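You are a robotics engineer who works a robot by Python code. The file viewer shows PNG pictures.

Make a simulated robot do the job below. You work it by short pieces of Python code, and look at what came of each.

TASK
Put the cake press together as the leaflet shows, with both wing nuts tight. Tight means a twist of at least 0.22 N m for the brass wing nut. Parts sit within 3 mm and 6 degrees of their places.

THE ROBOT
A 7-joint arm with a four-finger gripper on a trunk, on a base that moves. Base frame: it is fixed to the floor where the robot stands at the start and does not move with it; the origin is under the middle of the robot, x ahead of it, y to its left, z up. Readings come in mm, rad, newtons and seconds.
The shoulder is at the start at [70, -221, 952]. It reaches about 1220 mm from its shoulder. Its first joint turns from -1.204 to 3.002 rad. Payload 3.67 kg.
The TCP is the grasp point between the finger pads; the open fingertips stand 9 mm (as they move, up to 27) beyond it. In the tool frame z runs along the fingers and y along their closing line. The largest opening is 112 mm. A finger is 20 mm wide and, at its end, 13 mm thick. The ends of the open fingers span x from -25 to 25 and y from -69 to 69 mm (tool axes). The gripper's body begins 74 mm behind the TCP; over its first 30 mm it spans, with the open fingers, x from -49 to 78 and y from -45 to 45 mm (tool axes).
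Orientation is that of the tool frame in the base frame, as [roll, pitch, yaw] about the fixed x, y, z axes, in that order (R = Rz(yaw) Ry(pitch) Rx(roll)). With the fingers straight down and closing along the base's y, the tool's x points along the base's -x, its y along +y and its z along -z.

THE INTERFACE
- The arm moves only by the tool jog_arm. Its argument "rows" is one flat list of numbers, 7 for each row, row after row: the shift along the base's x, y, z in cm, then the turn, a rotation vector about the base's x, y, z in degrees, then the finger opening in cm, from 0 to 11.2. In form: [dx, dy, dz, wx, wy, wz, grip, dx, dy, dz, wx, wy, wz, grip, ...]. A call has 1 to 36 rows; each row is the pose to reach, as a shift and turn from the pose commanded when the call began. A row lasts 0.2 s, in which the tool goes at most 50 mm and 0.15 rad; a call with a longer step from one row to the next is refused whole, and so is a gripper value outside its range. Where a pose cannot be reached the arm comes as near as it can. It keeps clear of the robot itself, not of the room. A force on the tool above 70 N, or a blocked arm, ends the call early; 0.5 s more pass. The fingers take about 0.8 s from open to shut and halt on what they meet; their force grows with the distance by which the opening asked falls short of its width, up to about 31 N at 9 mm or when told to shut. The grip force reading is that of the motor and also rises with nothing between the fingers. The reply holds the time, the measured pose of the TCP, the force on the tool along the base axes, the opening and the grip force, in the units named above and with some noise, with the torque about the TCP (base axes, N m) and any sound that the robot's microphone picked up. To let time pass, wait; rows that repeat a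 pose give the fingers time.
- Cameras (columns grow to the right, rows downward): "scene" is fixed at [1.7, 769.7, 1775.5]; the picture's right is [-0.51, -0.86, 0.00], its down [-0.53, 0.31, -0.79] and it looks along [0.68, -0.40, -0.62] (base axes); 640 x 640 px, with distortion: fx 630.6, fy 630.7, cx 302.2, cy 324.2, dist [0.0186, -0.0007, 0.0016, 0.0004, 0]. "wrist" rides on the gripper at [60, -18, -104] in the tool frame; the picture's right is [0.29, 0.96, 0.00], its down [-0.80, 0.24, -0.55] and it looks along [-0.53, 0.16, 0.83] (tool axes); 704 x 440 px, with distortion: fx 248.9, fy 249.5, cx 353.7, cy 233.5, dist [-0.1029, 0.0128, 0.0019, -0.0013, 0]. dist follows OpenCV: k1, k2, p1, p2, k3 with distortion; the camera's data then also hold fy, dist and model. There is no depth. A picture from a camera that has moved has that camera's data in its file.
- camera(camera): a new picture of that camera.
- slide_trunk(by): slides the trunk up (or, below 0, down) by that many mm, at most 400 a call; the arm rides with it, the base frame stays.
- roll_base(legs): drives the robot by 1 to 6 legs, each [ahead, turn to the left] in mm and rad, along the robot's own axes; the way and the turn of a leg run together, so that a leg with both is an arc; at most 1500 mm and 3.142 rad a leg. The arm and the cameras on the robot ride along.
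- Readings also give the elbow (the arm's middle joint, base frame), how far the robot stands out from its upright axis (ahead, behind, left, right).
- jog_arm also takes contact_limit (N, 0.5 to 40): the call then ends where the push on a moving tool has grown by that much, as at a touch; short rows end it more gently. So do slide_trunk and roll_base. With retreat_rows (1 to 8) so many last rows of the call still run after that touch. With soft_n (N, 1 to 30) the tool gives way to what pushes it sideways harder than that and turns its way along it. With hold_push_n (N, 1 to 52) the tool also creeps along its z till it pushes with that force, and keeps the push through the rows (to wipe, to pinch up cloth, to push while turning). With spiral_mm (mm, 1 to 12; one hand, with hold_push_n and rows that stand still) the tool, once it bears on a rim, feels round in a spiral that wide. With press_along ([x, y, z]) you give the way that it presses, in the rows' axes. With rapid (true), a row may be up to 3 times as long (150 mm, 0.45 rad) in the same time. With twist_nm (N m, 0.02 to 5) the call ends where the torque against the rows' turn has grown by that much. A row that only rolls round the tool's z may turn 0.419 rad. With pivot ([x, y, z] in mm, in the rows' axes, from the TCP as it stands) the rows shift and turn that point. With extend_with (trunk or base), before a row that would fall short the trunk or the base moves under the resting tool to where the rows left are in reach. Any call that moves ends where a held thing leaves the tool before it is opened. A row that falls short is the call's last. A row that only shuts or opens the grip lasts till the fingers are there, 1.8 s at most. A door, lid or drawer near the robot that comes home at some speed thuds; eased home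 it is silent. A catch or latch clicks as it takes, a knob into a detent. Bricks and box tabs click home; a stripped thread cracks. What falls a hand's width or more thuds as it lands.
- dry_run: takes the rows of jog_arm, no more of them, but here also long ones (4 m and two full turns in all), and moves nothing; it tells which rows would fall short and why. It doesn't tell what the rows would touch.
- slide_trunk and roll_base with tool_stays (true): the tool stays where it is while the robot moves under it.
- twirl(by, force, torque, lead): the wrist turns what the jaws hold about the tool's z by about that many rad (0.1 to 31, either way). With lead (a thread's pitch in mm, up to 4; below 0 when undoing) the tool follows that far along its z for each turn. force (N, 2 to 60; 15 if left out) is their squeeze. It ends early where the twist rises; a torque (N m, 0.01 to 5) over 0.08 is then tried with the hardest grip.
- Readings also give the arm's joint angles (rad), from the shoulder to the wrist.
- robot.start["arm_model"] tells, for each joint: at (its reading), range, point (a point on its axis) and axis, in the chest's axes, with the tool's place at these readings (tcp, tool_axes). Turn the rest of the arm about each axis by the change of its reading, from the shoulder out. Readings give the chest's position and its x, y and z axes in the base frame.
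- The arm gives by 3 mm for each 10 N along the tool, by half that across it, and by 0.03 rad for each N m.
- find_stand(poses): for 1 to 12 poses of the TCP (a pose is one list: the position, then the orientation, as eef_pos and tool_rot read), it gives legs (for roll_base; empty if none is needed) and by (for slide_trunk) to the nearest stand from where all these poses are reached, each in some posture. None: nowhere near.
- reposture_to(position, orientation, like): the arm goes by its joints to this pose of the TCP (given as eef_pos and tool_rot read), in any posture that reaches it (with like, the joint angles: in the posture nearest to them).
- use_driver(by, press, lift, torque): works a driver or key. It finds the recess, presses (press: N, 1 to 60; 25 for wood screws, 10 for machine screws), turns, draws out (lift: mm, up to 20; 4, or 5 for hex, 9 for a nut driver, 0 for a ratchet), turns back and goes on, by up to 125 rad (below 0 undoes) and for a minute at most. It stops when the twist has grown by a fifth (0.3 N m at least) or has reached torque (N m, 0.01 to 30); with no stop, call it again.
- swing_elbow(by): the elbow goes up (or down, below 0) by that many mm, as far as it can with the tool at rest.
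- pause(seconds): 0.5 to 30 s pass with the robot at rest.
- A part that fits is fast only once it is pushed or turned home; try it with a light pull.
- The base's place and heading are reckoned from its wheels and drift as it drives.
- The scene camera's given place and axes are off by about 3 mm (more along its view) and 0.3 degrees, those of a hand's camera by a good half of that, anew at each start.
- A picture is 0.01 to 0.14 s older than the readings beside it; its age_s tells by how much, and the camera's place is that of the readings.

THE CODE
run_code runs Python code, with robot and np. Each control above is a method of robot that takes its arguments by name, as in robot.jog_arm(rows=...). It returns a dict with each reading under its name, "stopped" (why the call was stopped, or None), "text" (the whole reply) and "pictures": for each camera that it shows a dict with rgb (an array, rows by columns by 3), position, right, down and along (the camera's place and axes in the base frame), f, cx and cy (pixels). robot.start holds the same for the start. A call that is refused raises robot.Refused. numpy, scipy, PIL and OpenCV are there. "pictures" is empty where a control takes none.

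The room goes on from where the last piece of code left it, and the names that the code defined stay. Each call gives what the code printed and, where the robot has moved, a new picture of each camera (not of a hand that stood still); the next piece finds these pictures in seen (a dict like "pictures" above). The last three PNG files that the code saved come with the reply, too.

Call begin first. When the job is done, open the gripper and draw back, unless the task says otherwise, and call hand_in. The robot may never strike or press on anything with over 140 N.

Request:
begin()

```text
The code runs in /workdir/runs/start0.
time_s: 0.0
eef_pos: [691.1, -246.3, 1116.4]
tool_rot: [3.141, -0.001, -3.141]
ft_force: [-0.6, 0.2, -0.4]
torque: [0.0, 0.02, -0.02]
grip_width: 112.0
gripper_force: 0.0
joint angles: [2.913, 0.056, 0.009, 1.653, -0.059, -1.26, 0.016]
elbow: [222.2, -248.5, 1448.5]
trunk travel left (down, up): [-400.0, 440.0]
robot x, y, heading: [1.6, 1.3, 0.003]
stands out: [741.0, 280.0, 300.0, 324.0]
chest position: [-0.5, -0.1, 952.0]
chest axes: [[1.0, 0.0, -0.0001], [0.0, 1.0, 0.0003], [0.0001, -0.0003, 1.0]]
at 0 s; pictures: scene, wrist
```

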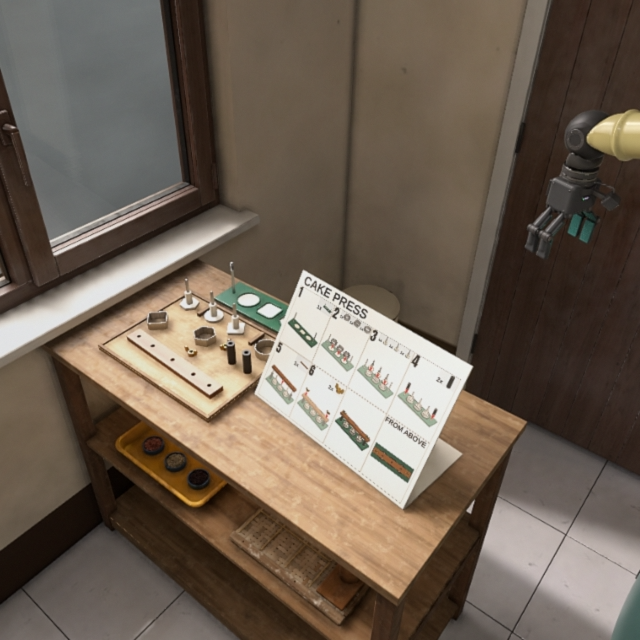

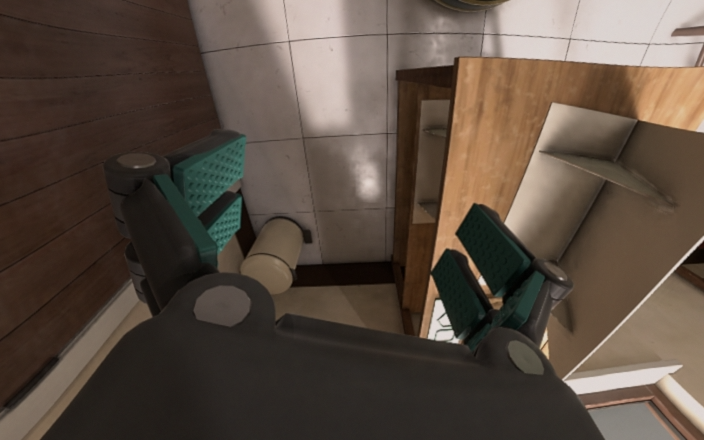

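```python
from PIL import Image
import cv2
print(robot.start.keys())
for k,v in robot.start.items():
    if k not in('pictures',): print(k, v)
p=robot.start['pictures']
for k in p: print(k,{a:b for a,b in p[k].items() if a!='rgb'})
im=Image.fromarray(p['scene']['rgb'])
im.crop((240,255,490,520)).resize((1250,1325),Image.LANCZOS).save('a.png')
im.crop((90,250,300,430)).resize((1260,1080),Image.LANCZOS).save('b.png')
```

```text
dict_keys(['stopped', 'text', 'time_s', 'eef_pos', 'tool_rot', 'ft_force', 'torque', 'grip_width', 'gripper_force', 'joint angles', 'elbow', 'trunk travel left (down, up)', 'robot x, y, heading', 'stands out', 'chest position', 'chest axes', 'pictures', 'arm_model'])
stopped None
text time_s: 0.0
eef_pos: [691.1, -246.3, 1116.4]
tool_rot: [3.141, -0.001, -3.141]
ft_force: [-0.6, 0.2, -0.4]
torque: [0.0, 0.02, -0.02]
grip_width: 112.0
gripper_force: 0.0
joint angles: [2.913, 0.056, 0.009, 1.653, -0.059, -1.26, 0.016]
elbow: [222.2, -248.5, 1448.5]
trunk travel left (down, up): [-400.0, 440.0]
robot x, y, heading: [1.6, 1.3, 0.003]
stands out: [741.0, 280.0, 300.0, 324.0]
chest position: [-0.5, -0.1, 952.0]
chest axes: [[1.0, 0.0, -0.0001], [0.0, 1.0, 0.0003], [0.0001, -0.0003, 1.0]]
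time_s 0.0
eef_pos [691.1, -246.3, 1116.4]
tool_rot [3.141, -0.001, -3.141]
ft_force [-0.6, 0.2, -0.4]
torque [0.0, 0.02, -0.02]
grip_width 112.0
gripper_force 0.0
joint angles [2.913, 0.056, 0.009, 1.653, -0.059, -1.26, 0.016]
elbow [222.2, -248.5, 1448.5]
trunk travel left (down, up) [-400.0, 440.0]
robot x, y, heading [1.6, 1.3, 0.003]
stands out [741.0, 280.0, 300.0, 324.0]
chest position [-0.5, -0.1, 952.0]
chest axes [[1.0, 0.0, -0.0001], [0.0, 1.0, 0.0003], [0.0001, -0.0003, 1.0]]
arm_model {'at': [2.91295, 0.0562, 0.0096, 1.65318, -0.05969, -1.26048, 0.01484], 'range': [[-1.15192, 2.96706], [-0.40143, 2.56563], [-2.56563, 2.56563], [0.03491, 2.51327], [-2.86234, 2.86234], [-2.00713, 2.00713], [-3.00197, 3.00197]], 'point': [[69.9, -135.9, 0.1], [69.9, -221.2, 0.2], [105.2, -229.9, 151.9], [223.1, -249.9, 497.6], [380.5, -249.7, 485.4], [691.3, -245.1, 385.8], [691.3, -245.2, 330.8]], 'axis': [[0.0, -1.0, 0.0003], [0.974, -0.0001, -0.2266], [0.2262, -0.0558, 0.9725], [0.0034, 0.9984, 0.0565], [0.9521, 0.014, -0.3053], [0.0148, -0.9999, 0.0003], [0.0, -0.0003, -1.0]], 'slides': [False, False, False, False, False, False, False], 'tcp': [691.3, -245.2, 164.3], 'tool_axes': [[-1.0, 0.0, 0.0], [0.0, 1.0, -0.0003], [0.0, -0.0003, -1.0]]}
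scene {'position': array([1.7000e+00, 7.6970e+02, 1.7755e+03]), 'right': array([-0.5069, -0.862 ,  0.    ]), 'down': array([-0.5328,  0.3133, -0.7861]), 'along': array([ 0.6776, -0.3984, -0.6181]), 'f': 630.6, 'cx': 302.2, 'cy': 324.2, 'fy': 630.7, 'dist': array([ 0.0186, -0.0007,  0.0016,  0.0004,  0.    ]), 'model': 'radial', 'age_s': 0.099}
wrist {'position': array([ 631.5, -263.7, 1222. ]), 'right': array([-2.876e-01,  9.577e-01,  6.000e-04]), 'down': array([0.7979, 0.2393, 0.5534]), 'along': array([ 0.5298,  0.1596, -0.8329]), 'f': 248.9, 'cx': 353.7, 'cy': 233.5, 'fy': 249.5, 'dist': array([-0.1029,  0.0128,  0.0019, -0.0013,  0.    ]), 'model': 'radial', 'age_s': 0.036}
at 0 s; pictures: a.png, b.png
```

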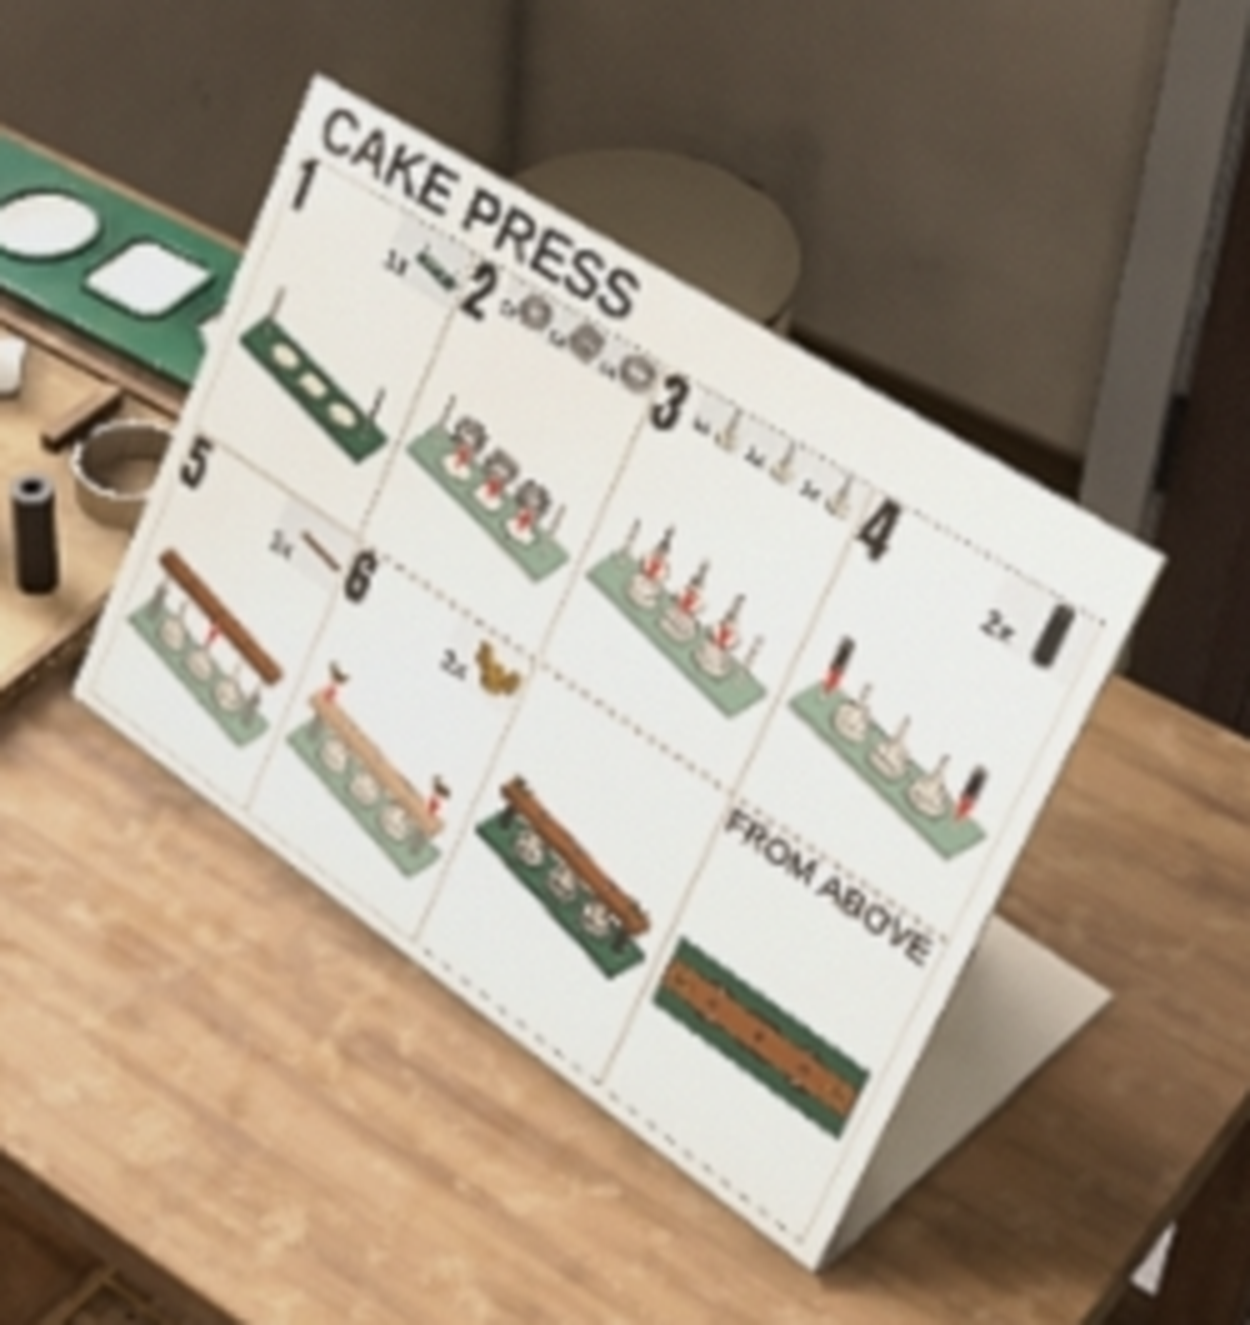

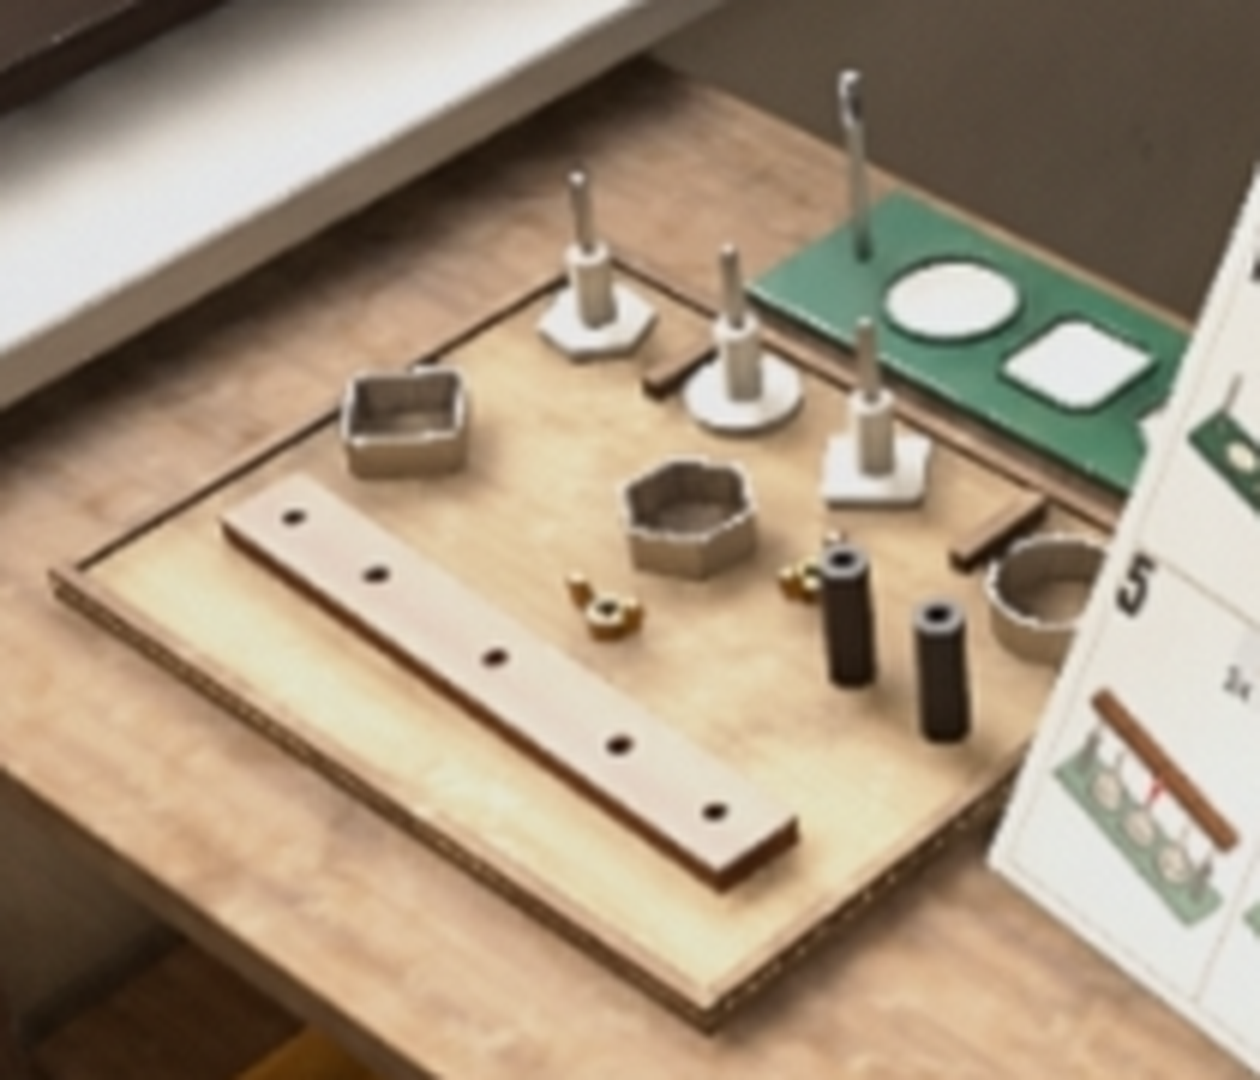

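```python
from scipy.spatial.transform import Rotation as Rot
np.set_printoptions(precision=2,suppress=True,linewidth=150)
def Kof(c): return np.array([[c['f'],0,c['cx']],[0,c['fy'],c['cy']],[0,0,1.]])
def Rof(c): return np.stack([c['right'],c['down'],c['along']],1)
def ray(c,uv):
    uv=np.array(uv,float).reshape(-1,1,2)
    n=cv2.undistortPointsIter(uv,Kof(c),np.array(c['dist']),None,None,(cv2.TERM_CRITERIA_COUNT|cv2.TERM_CRITERIA_EPS,100,1e-9)).reshape(-1,2)
    d=np.c_[n,np.ones(len(n))]@Rof(c).T
    return d/np.linalg.norm(d,axis=1,keepdims=True)
def onz(c,uv,z):
    d=ray(c,uv); t=(z-c['position'][2])/d[:,2]
    r=c['position']+d*t[:,None]
    return r[0] if len(r)==1 else r
def proj(c,P):
    P=np.array(P,float).reshape(-1,3)
    Q=(P-c['position'])@Rof(c)
    uv,_=cv2.projectPoints(Q,np.zeros(3),np.zeros(3),Kof(c),np.array(c['dist']))
    uv=uv.reshape(-1,2)
    return uv[0] if len(uv)==1 else uv
def tri(obs):
    A=np.zeros((3,3));b=np.zeros(3)
    for c,uv in obs:
        d=ray(c,uv)[0];M=np.eye(3)-np.outer(d,d);A+=M;b+=M@c['position']
    P=np.linalg.solve(A,b)
    return P,[float(np.round(np.linalg.norm(proj(c,P)-uv),2)) for c,uv in obs]
S0=p['scene'];W0=p['wrist']
print(tri([(S0,(526,422)),(W0,(456,57))]))
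print(tri([(S0,(462,454)),(W0,(553,102))]))
P,_=tri([(S0,(526,422)),(W0,(456,57))]); zt=P[2]
for n,uv in dict(c1=(526,422),c2=(398,599),c3=(49,347),c4=(197,260),leafL=(255,393),leafR=(403,508),base_far=(239,282),basel=(215,298),trayL=(99,347),trayN=(208,420),trayF=(193,293)).items():
    print(n,onz(S0,uv,zt))
print('floor',onz(S0,(460,615),0),onz(S0,(110,527),0), onz(S0,(630,600),0),onz(S0,(480,395),0))
```

```text
(array([ 560.37, -118.11,  775.73]), [2.37, 3.24])
(array([558.2 ,  67.88, 785.8 ]), [1.43, 1.65])
c1 [ 564.42 -115.78  775.73]
c2 [387.97 359.88 775.73]
c3 [1334.54  704.76  775.73]
c4 [1518.68  237.31  775.73]
leafL [935.66 343.86 775.73]
leafR [524.   244.31 775.73]
base_far [1352.57  181.01  775.73]
basel [1316.41  270.63  775.73]
trayL [1272.47  599.79  775.73]
trayN [913.52 468.31 775.73]
trayF [1368.37  312.83  775.73]
floor [560.67 -82.3    0.  ] [1351.52  695.08    0.  ] [ 347.44 -539.78   -0.  ] [1197.29 -753.79    0.  ]
at 0 s; pictures: none, as the robot has not moved
```

```python
th=np.radians(20.3);U=np.array([np.cos(th),np.sin(th)]);V=np.array([-U[1],U[0]]);O=np.array([564,-116.])
def uv_(P): return np.array([(P[:2]-O)@U,(P[:2]-O)@V])
for n,uv in dict(w1=(189,0),w2=(210,90),w3=(240,210),back1=(300,265),back2=(390,262),bin1=(275,217),bin2=(310,235),bin3=(300,260),leg=(397,72),rob=(470,10),tile1=(388,34),tile2=(388,208)).items():
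    P=onz(W0,uv,0);print(n,P,uv_(P))
print(proj(S0,[[0,0,300],[200,0,300],[0,0,900],[100,0,600],[280,0,300]]))
Image.fromarray(W0['rgb']).resize((1408,880),Image.LANCZOS).save('a.png')
Image.fromarray(S0['rgb']).resize((1280,1280),Image.LANCZOS).save('b.png')
```

```text
w1 [ 524.74 -978.31    0.  ] [-335.99 -795.13]
w2 [ 851.97 -870.23    0.  ] [   8.42 -807.29]
w3 [1440.24 -691.65    0.  ] [ 622.11 -843.89]
back1 [1742.17 -292.08    0.  ] [1043.9  -573.89]
back2 [1551.25  256.      0.  ] [1054.99    6.38]
bin1 [1429.37 -491.55    0.  ] [ 681.33 -652.45]
bin2 [1493.37 -274.8     0.  ] [ 816.55 -471.36]
bin3 [1700.68 -299.17    0.  ] [1002.53 -566.15]
leg [562.47 -89.77   0.  ] [ 7.67 25.13]
rob [249.32 108.45   0.  ] [-217.26  319.69]
tile1 [ 440.76 -174.28    0.  ] [-135.81  -11.9 ]
tile2 [1192.07  103.81    0.  ] [665.32 -11.74]
[[652.87 810.28]
 [567.86 708.3 ]
 [806.36 664.98]
 [659.1  691.45]
 [538.76 673.42]]
at 0 s; pictures: a.png, b.png
```

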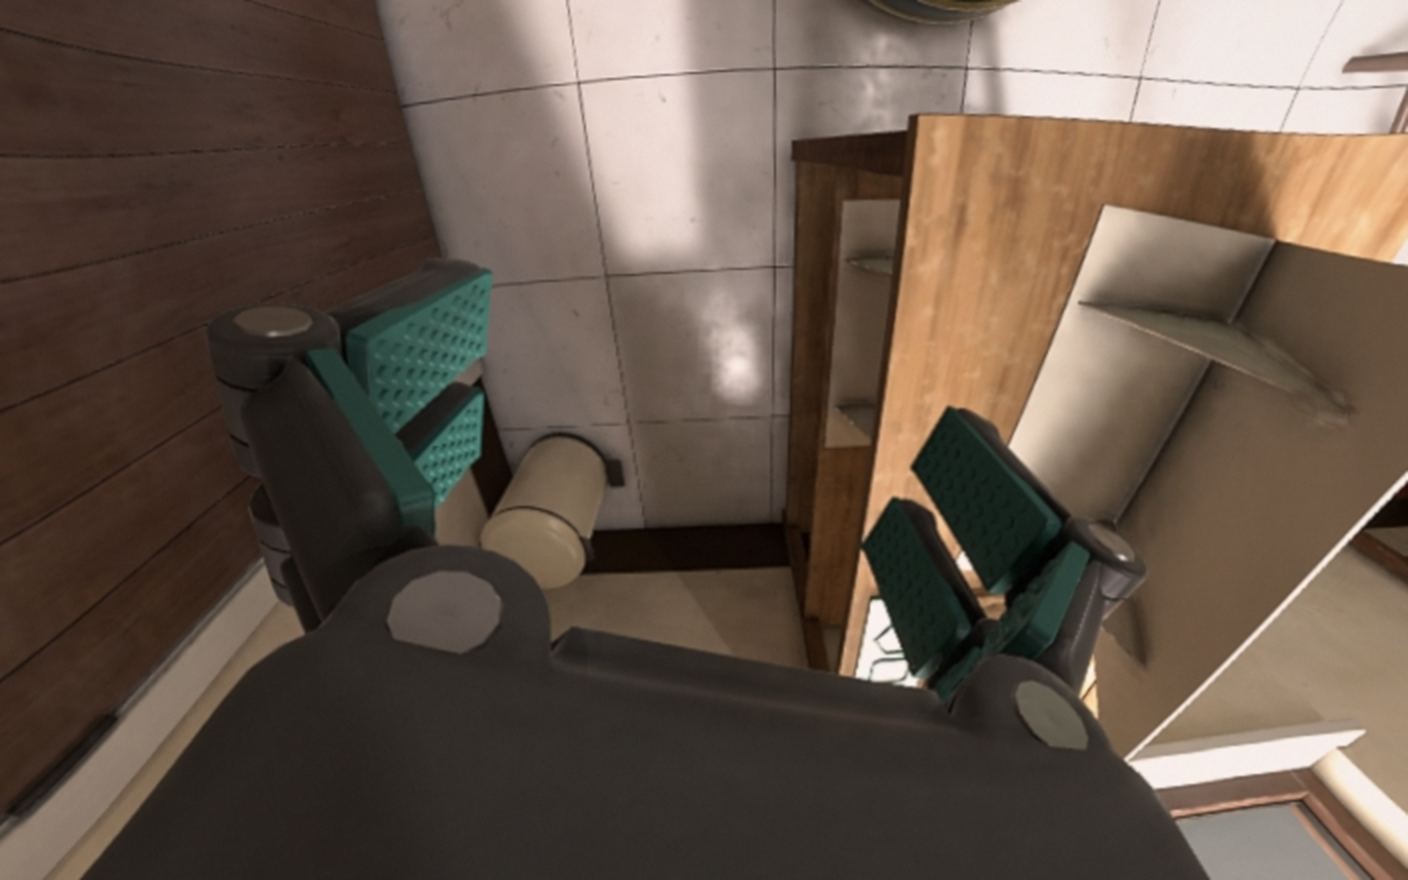

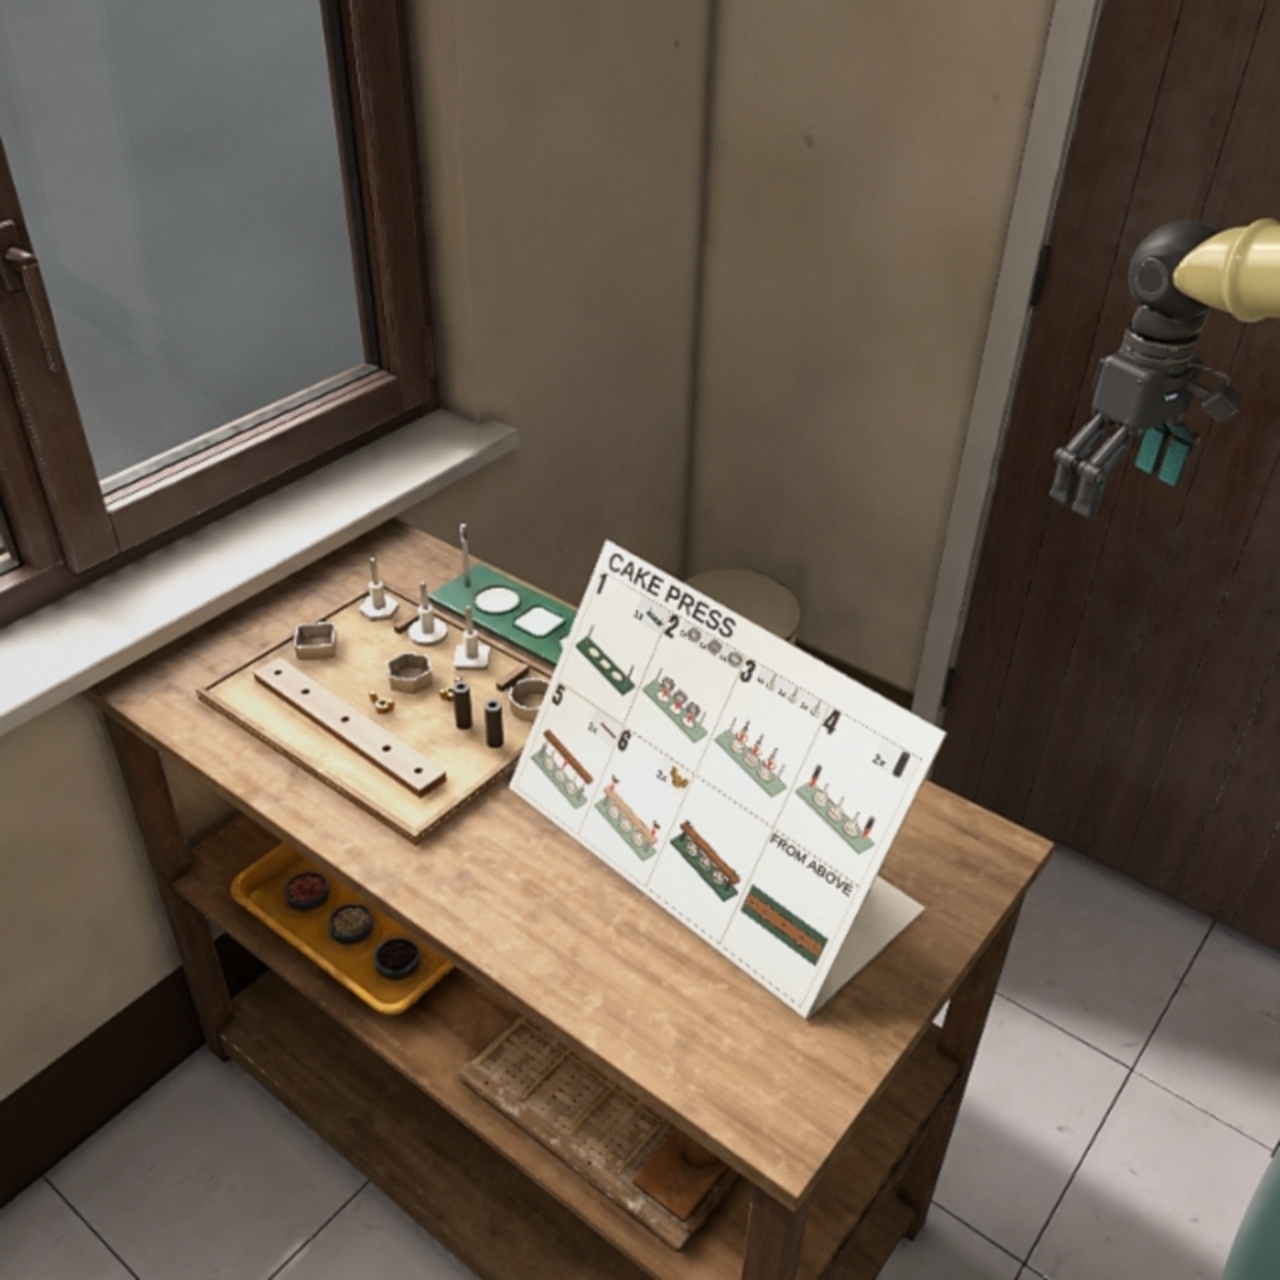

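```python
import time, pickle
ST={'r':robot.start,'grip':11.2}
def Rm(r): return Rot.from_euler('xyz',r['tool_rot']).as_matrix()
def upd(r):
    if 'eef_pos' in r: ST['r']=r
    return r
def cur():
    r=ST['r'];return np.array(r['eef_pos'],float),Rm(r)
def Rdown(yaw_deg):
    # yaw = heading of the tool's -x (the way the camera leans)
    return Rot.from_euler('z',yaw_deg,degrees=True).as_matrix()@np.diag([-1.,1,-1])
def brief(r):
    R=Rm(r)
    print('t',r['time_s'],'pos',r['eef_pos'],'yaw %.1f'%np.degrees(np.arctan2(-R[1,0],-R[0,0])),'zax',np.round(R[:,2],3).tolist(),'F',r['ft_force'],'T',r['torque'],'w',r['grip_width'],'gf',r['gripper_force'],'stop',r['stopped'])
    known=('time_s','eef_pos','tool_rot','ft_force','torque','grip_width','gripper_force','joint angles','elbow','trunk travel','robot x','stands out','chest')
    ex=[l for l in r['text'].split('\n') if not l.startswith(known) and l.strip()]
    if ex: print('   ',' | '.join(ex))
def mkrows(dp,dw,grip,step=30,rstep=7,hold=0,n=None):
    if n is None: n=int(max(1,np.ceil(np.linalg.norm(dp)/step),np.ceil(np.linalg.norm(dw)/rstep)))
    rows=[]
    for i in list(range(1,n+1))+[n]*hold:
        rows+=list(np.array(dp)*i/n/10)+list(np.array(dw)*i/n)+[grip]
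    return [float(x) for x in rows]
def rel(dp=(0,0,0),dw=(0,0,0),grip=None,step=30,rstep=7,hold=0,n=None,q=False,**kw):
    if grip is not None: ST['grip']=grip/10
    r=upd(robot.jog_arm(rows=mkrows(dp,dw,ST['grip'],step,rstep,hold,n),**kw))
    if not q: brief(r)
    return r
def goto(P=None,R=None,**kw):
    p0,R0=cur()
    dp=np.zeros(3) if P is None else np.array(P,float)-p0
    dw=np.zeros(3) if R is None else Rot.from_matrix(R@R0.T).as_rotvec(degrees=True)
    return rel(dp,dw,**kw)
def cam(n='wrist'):
    r=robot.camera(camera=n)
    return r['pictures'][n]
def sv(c,name,box=None,s=2):
    im=Image.fromarray(c['rgb'] if isinstance(c,dict) else c)
    if box: im=im.crop(box)
    im.resize((int(im.width*s),int(im.height*s)),Image.BICUBIC).save(name)
r=goto([520,-300,1200],Rdown(-90))
print(r['text'])
W1=cam();sv(W1,'a.png')
r=robot.camera(camera='wrist');print(r.keys(),r['text'])
```

```text
t 6.3 pos [520.0, -299.9, 1199.5] yaw -90.1 zax [-0.0, 0.001, -1.0] F [0.6, 0.0, -0.3] T [-0.01, -0.03, 0.0] w 112.0 gf 0.1 stop None
    joints allow a turn about the tool's z of: [0.698, -5.585]
time_s: 6.3
eef_pos: [520.0, -299.9, 1199.5]
tool_rot: [3.142, -0.001, 1.569]
ft_force: [0.6, 0.0, -0.3]
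torque: [-0.01, -0.03, 0.0]
grip_width: 112.0
gripper_force: 0.1
joint angles: [2.822, 0.929, 0.988, 1.869, -0.785, -1.847, 2.409]
elbow: [193.5, -619.6, 1260.2]
joints allow a turn about the tool's z of: [0.698, -5.585]
trunk travel left (down, up): [-400.0, 440.0]
robot x, y, heading: [1.6, 1.3, 0.003]
stands out: [597.0, 280.0, 300.0, 716.0]
chest position: [1.4, 1.5, 952.5]
chest axes: [[1.0, 0.0001, -0.0001], [-0.0001, 1.0, 0.0004], [0.0001, -0.0004, 1.0]]
dict_keys(['stopped', 'text', 'taken', 'pictures']) taken
at 6 s; pictures: scene, wrist, a.png
```

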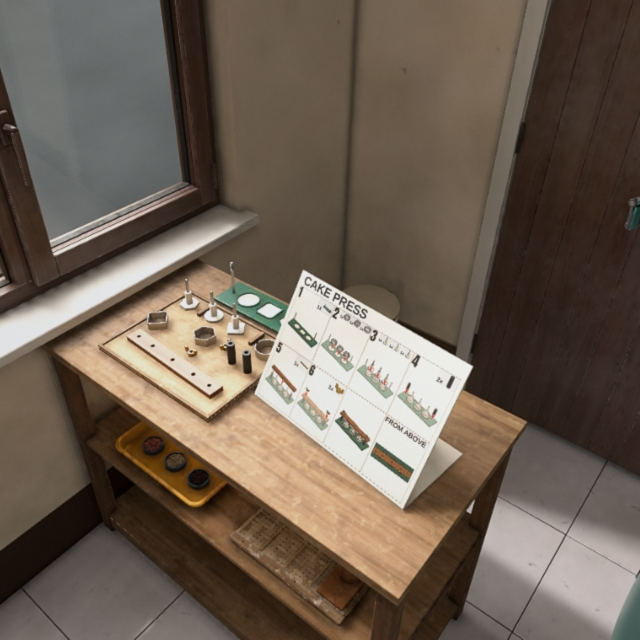

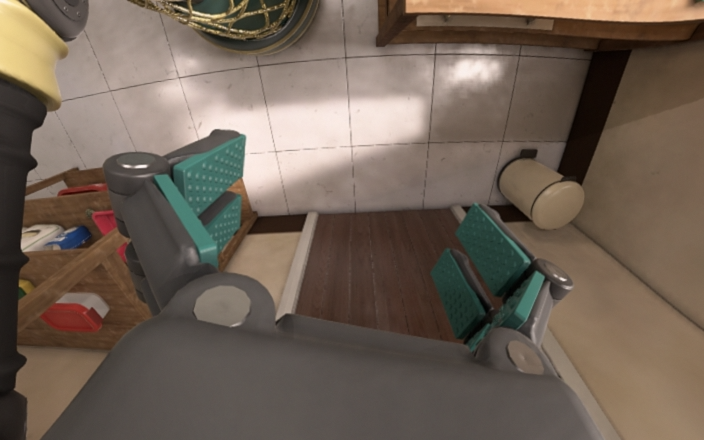

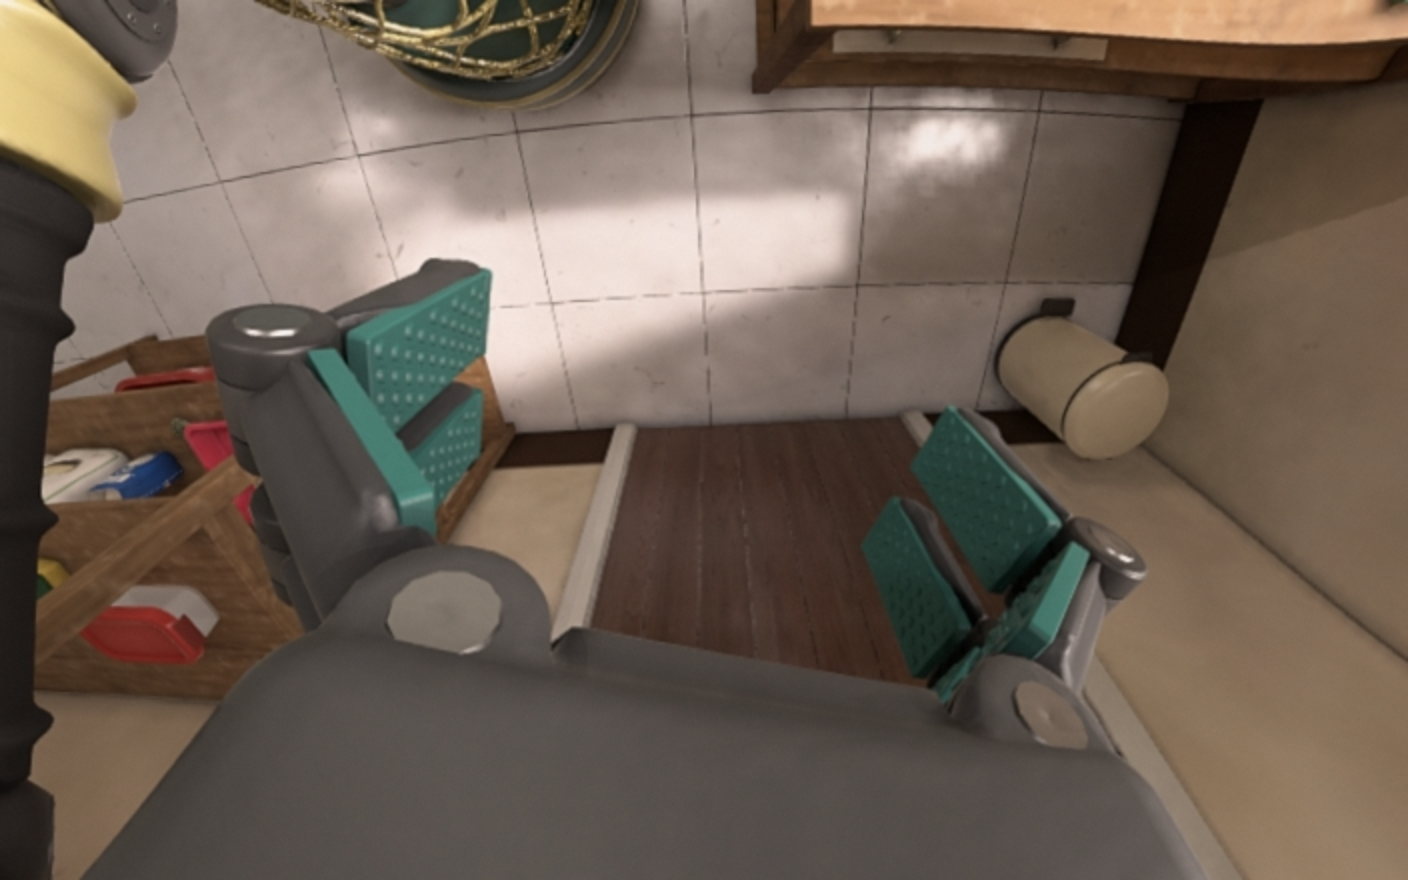

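```python
for n,uv in dict(shelf_r=(257,213),shelf_l=(77,168),doorL=(312,212),doorR=(458,207),bin=(497,182),pedal=(528,150),wall=(591,51),wall2=(558,168),leg=(380,46),rob=(262,54)).items():
    P=onz(W1,uv,0);print(n,P,uv_(P))
r=goto([600,-250,1200],Rdown(0))
r=upd(robot.swing_elbow(by=300));print(r['text'])
```

```text
shelf_r [  145.67 -1092.47     0.  ] [-731.12 -770.69]
shelf_l [ -991.94 -1083.99     0.  ] [-1795.13  -368.06]
doorL [ 466.57 -992.28    0.  ] [-395.39 -788.05]
doorR [1294.64 -707.6     0.  ] [ 480.01 -808.34]
bin [1438.01 -493.05    0.  ] [ 688.92 -656.86]
pedal [1505.61 -272.93    0.  ] [ 828.68 -473.86]
wall [1536.8   256.23    0.  ] [1041.52   11.61]
wall2 [1751.67 -295.57    0.  ] [1051.6  -580.46]
leg [579.04 -89.72   0.  ] [23.22 19.43]
rob [  81.74 -261.66    0.  ] [-502.84   30.71]
t 9.4 pos [599.3, -249.8, 1199.4] yaw 0.1 zax [0.001, -0.001, -1.0] F [-0.2, 0.0, 0.6] T [-0.04, -0.04, -0.03] w 112.0 gf 0.1 stop None
    joints allow a turn about the tool's z of: [2.443, -4.014]
time_s: 11.3
eef_pos: [600.2, -251.2, 1198.2]
tool_rot: [-3.14, 0.0, 3.14]
ft_force: [0.7, 0.2, -0.8]
torque: [-0.01, -0.02, 0.0]
grip_width: 112.0
gripper_force: 0.1
joint angles: [2.955, 0.574, 0.574, 1.719, -0.583, -1.581, 0.562]
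elbow: [182.9, -487.0, 1385.0]
out of reach, approached as far as the arm can: row 1
trunk travel left (down, up): [-400.0, 440.0]
robot x, y, heading: [1.6, 1.3, 0.003]
stands out: [654.0, 280.0, 300.0, 586.0]
chest position: [0.0, 0.1, 951.7]
chest axes: [[1.0, -0.0001, -0.0003], [0.0001, 1.0, 0.0008], [0.0003, -0.0008, 1.0]]
at 11 s; pictures: scene, wrist
```

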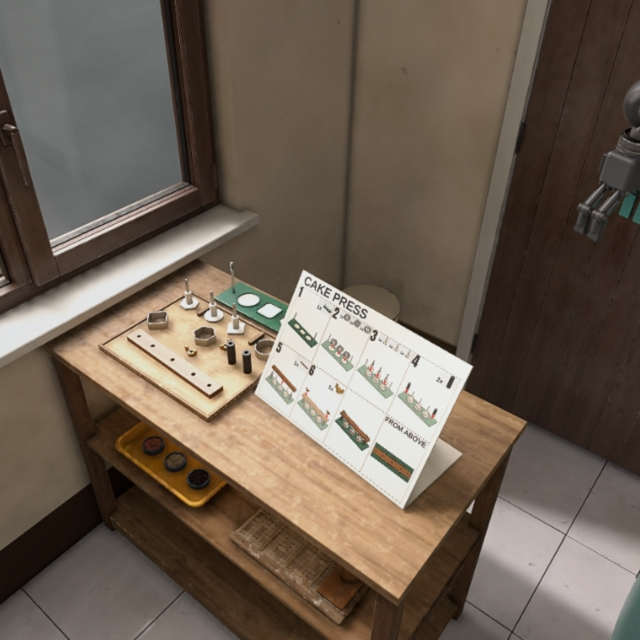

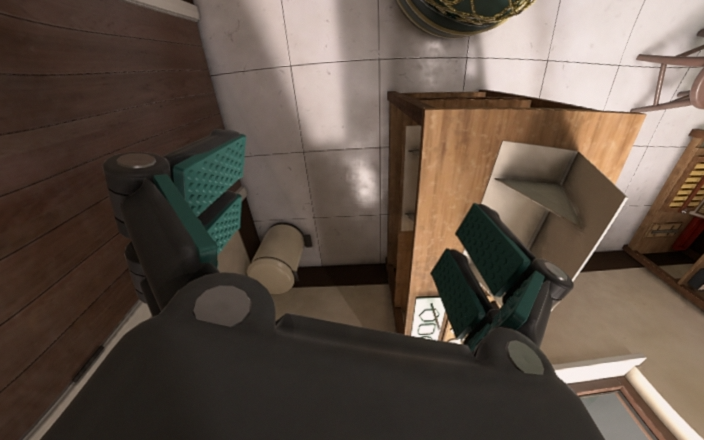

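```python
W2=seen['wrist']
for n,a,b in [('leafTR',(472,367),(627,198)),('c1',(526,422),(424,108)),('c2',(398,599),(646,114)),('foot',(462,454),(502,141))]:
    P,e=tri([(S0,a),(W2,b)]);print(n,P,uv_(P),e)
P=onz(S0,(303,270),1040);print(P,uv_(P))
for n,uv in dict(chair1=(637,57),chair2=(632,110),shelf=(625,247)).items():
    P=onz(W2,uv,0);print(n,P,uv_(P))
```

```text
leafTR [ 549.78  108.76 1046.79] [ 64.64 215.73] [0.28, 0.37]
c1 [ 559.4  -116.57  776.39] [-4.51  1.06] [2.41, 2.56]
c2 [383.93 362.35 782.76] [ -2.93 511.11] [0.9, 0.7]
foot [560.48  66.74 783.39] [ 60.1  172.61] [0.88, 0.83]
[ 967.3  200.  1040. ] [487.88 156.46]
chair1 [ -33.21 1022.86    0.  ] [-165.   1275.32]
chair2 [ 164.89 1200.35    0.  ] [  82.37 1373.05]
shelf [ 893.89 1994.52    0.  ] [1041.62 1864.99]
at 11 s; pictures: none, as the robot has not moved
```

```python
def W(u,v,z): return np.r_[O+u*U+v*V,z]
U3=np.r_[U,0];V3=np.r_[V,0];Z3=np.array([0,0,1.])
def info():
    r=ST['r'];print('q',r['joint angles'],'elbow',r['elbow'],'uv',uv_(np.array(r['elbow'])),'base',r['robot x, y, heading'],'out',r['stands out'],'trunk',r['trunk travel left (down, up)'])
r=upd(robot.slide_trunk(by=100));brief(r)
r=upd(robot.roll_base(legs=[[0,0.85]]));brief(r);info()
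Rt=Rot.from_rotvec(-U3*np.radians(45)).as_matrix()@Rdown(20.3)
print(Rt[:,2]@V3)
p0,R0=cur()
tgt=W(250,430,1090)
print(robot.dry_run(rows=mkrows(tgt-p0,Rot.from_matrix(Rt@R0.T).as_rotvec(degrees=True),11.2))['text'])
```

```text
t 13.1 pos [600.9, -249.7, 1298.3] yaw -0.1 zax [-0.0, -0.004, -1.0] F [-0.5, -0.7, 0.4] T [0.03, 0.02, -0.02] w 112.0 gf 0.0 stop None
t 15.9 pos [589.5, 277.3, 1300.0] yaw 47.6 zax [0.003, 0.0, -1.0] F [-0.5, 0.9, -0.3] T [-0.02, 0.01, 0.03] w 112.0 gf 0.1 stop None
q [2.958, 0.569, 0.569, 1.717, -0.578, -1.58, 0.557] elbow [482.8, -191.2, 1488.1] uv [-102.25  -42.36] base [1.5, -3.3, 0.835] out [654.0, 280.0, 300.0, 583.0] trunk [-500.0, 340.0]
-0.7071067811865475
every row is in reach
at 16 s; pictures: scene, wrist
```

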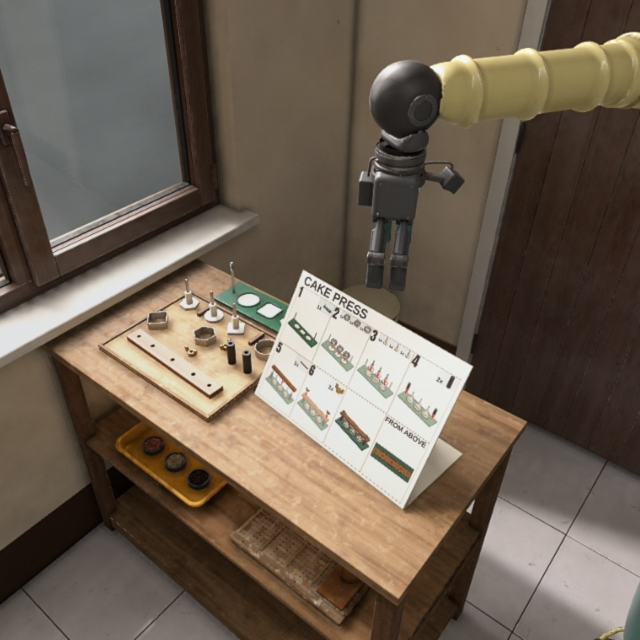

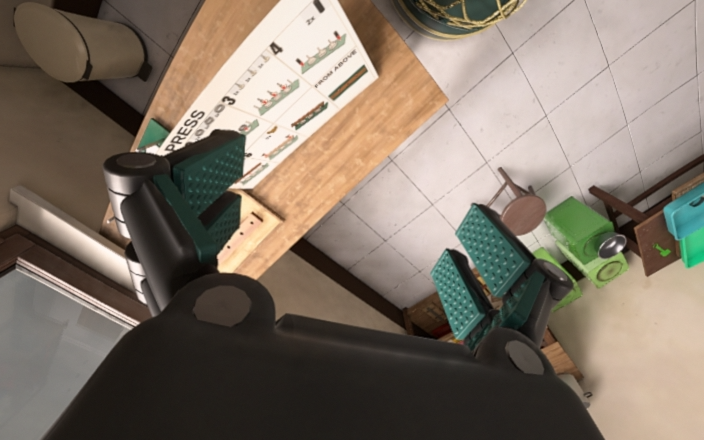

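```python
r=goto(W(250,440,1200),Rt);info()
r=goto(W(260,400,1050),Rt);info()
L1=cam();sv(L1,'a.png')
```

```text
t 18.0 pos [646.6, 381.9, 1198.5] yaw 20.1 zax [0.241, -0.66, -0.711] F [-0.3, -0.1, -0.2] T [0.01, 0.0, -0.03] w 112.0 gf 0.0 stop None
    joints allow a turn about the tool's z of: [1.571, -4.014]
q [2.628, 0.068, 0.367, 1.461, -0.744, -1.836, 0.881] elbow [418.7, 96.8, 1483.2] uv [-62.45 249.99] base [1.5, -3.4, 0.833] out [852.0, 280.0, 300.0, 323.0] trunk [-500.0, 340.0]
t 20.3 pos [667.0, 350.7, 1052.8] yaw 20.1 zax [0.244, -0.666, -0.705] F [-0.4, 0.3, -0.1] T [0.01, 0.0, -0.02] w 112.0 gf 0.1 stop None
    joints allow a turn about the tool's z of: [1.745, -4.189]
q [2.529, 0.112, 0.323, 1.641, -0.801, -1.62, 1.021] elbow [463.7, 112.0, 1453.6] uv [-14.97 248.64] base [1.5, -3.4, 0.833] out [846.0, 280.0, 300.0, 344.0] trunk [-500.0, 340.0]
at 20 s; pictures: scene, wrist, a.png
```

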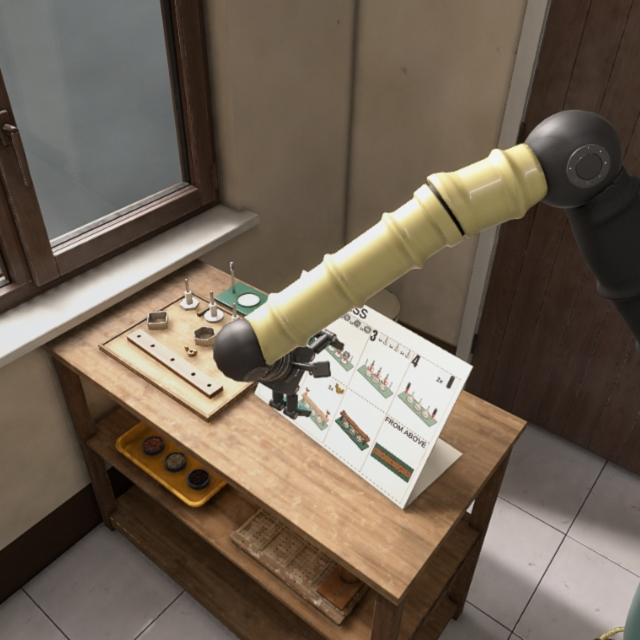

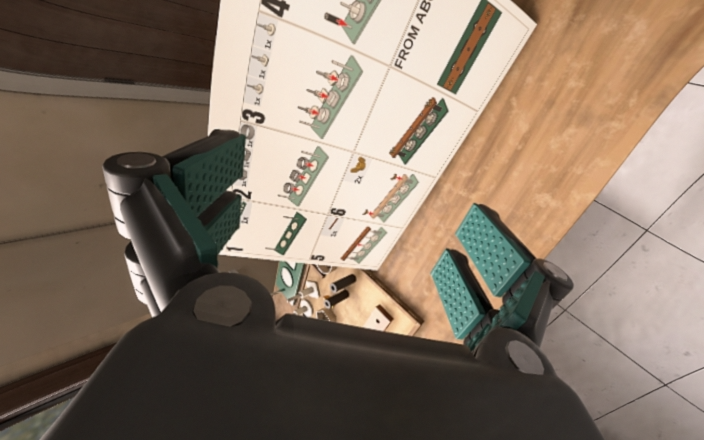

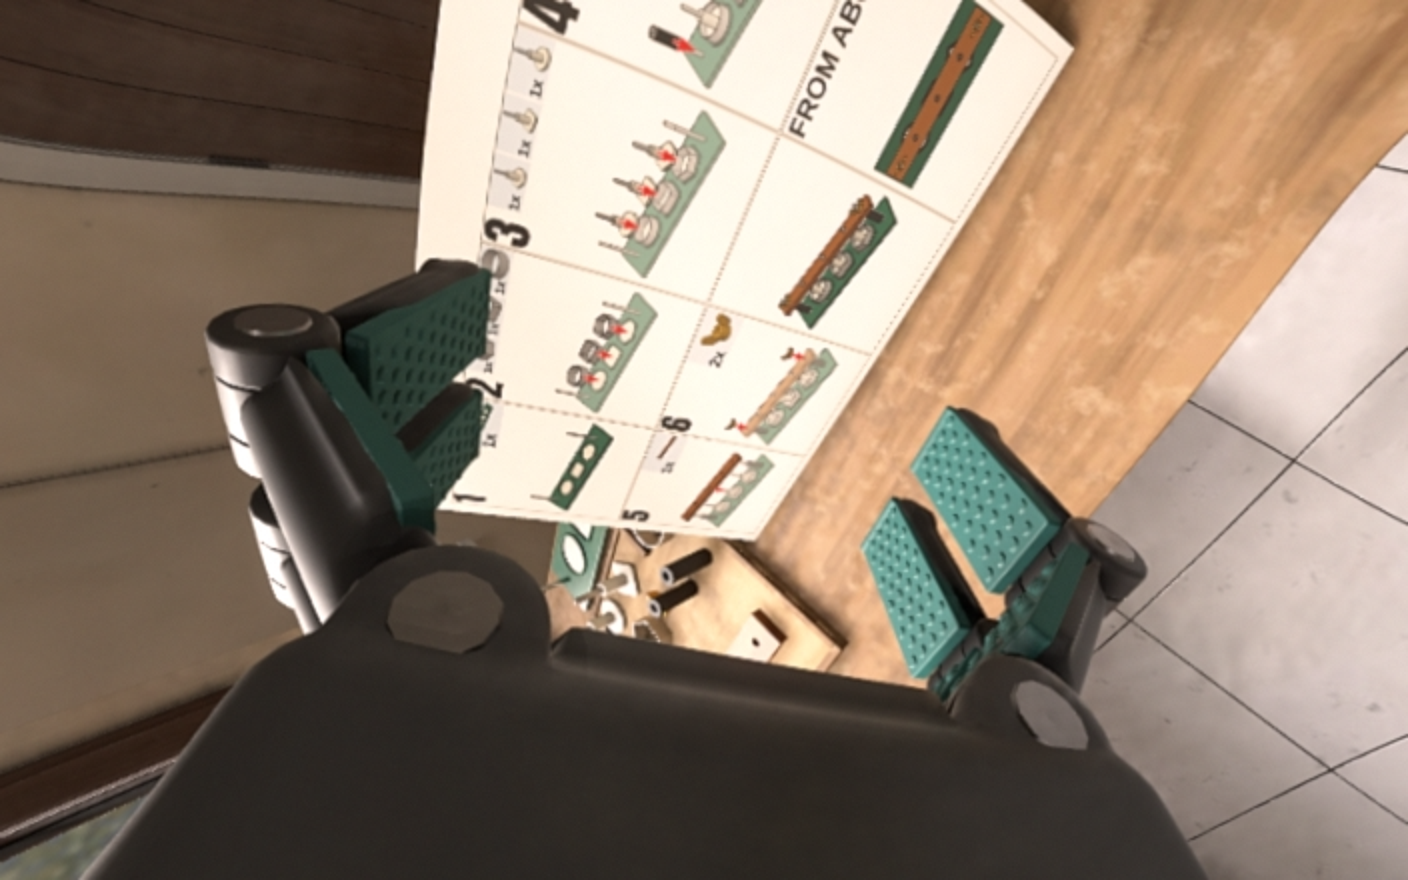

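```python
Ls=[]
for u,v,z in [(330,345,990),(450,325,990),(200,355,990)]:
    r=goto(W(u,v,z),Rt,q=True);Ls.append(cam())
info()
r=goto(W(250,420,1200),Rt,q=True)
TR=np.array([549.8,108.8,1046.8]);BR=onz(S0,(403,508),783);BL=onz(S0,(255,393),783)
ex=(BR-BL);Lw=np.linalg.norm(ex);ex/=Lw;ey=BR-TR;ey-=ex*(ey@ex);Lh=np.linalg.norm(ey);ey/=Lh;TL=BL-ey*Lh
print(Lw,Lh)
def rect(c,o,ex,ey,w,h,s):
    X,Y=np.meshgrid(np.arange(int(w*s))/s,np.arange(int(h*s))/s)
    P=o+X[...,None]*ex+Y[...,None]*ey
    Q=(P-c['position'])@Rof(c)
    x=Q[...,0]/Q[...,2];y=Q[...,1]/Q[...,2];r2=x*x+y*y
    k1,k2,p1,p2,k3=c['dist'];f=1+k1*r2+k2*r2*r2
    xd=x*f+2*p1*x*y+p2*(r2+2*x*x);yd=y*f+p1*(r2+2*y*y)+2*p2*x*y
    mx=(c['f']*xd+c['cx']).astype(np.float32);my=(c['fy']*yd+c['cy']).astype(np.float32)
    mx[Q[...,2]<=0]=-10
    return cv2.remap(c['rgb'],mx,my,cv2.INTER_CUBIC)
for c,n in zip(Ls,'abc'):
    Image.fromarray(rect(c,TL,ex,ey,Lw,Lh,3.5)).save(n+'.png')
```

```text
q [2.567, 0.141, 0.3, 1.887, -0.831, -1.464, 1.157] elbow [462.8, 90.3, 1467.2] uv [-23.34 228.6 ] base [1.5, -3.4, 0.833] out [772.0, 280.0, 300.0, 359.0] trunk [-500.0, 340.0]
420.44648099878145 299.77431361997157
at 28 s; pictures: scene, wrist, a.png, b.png, c.png
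```

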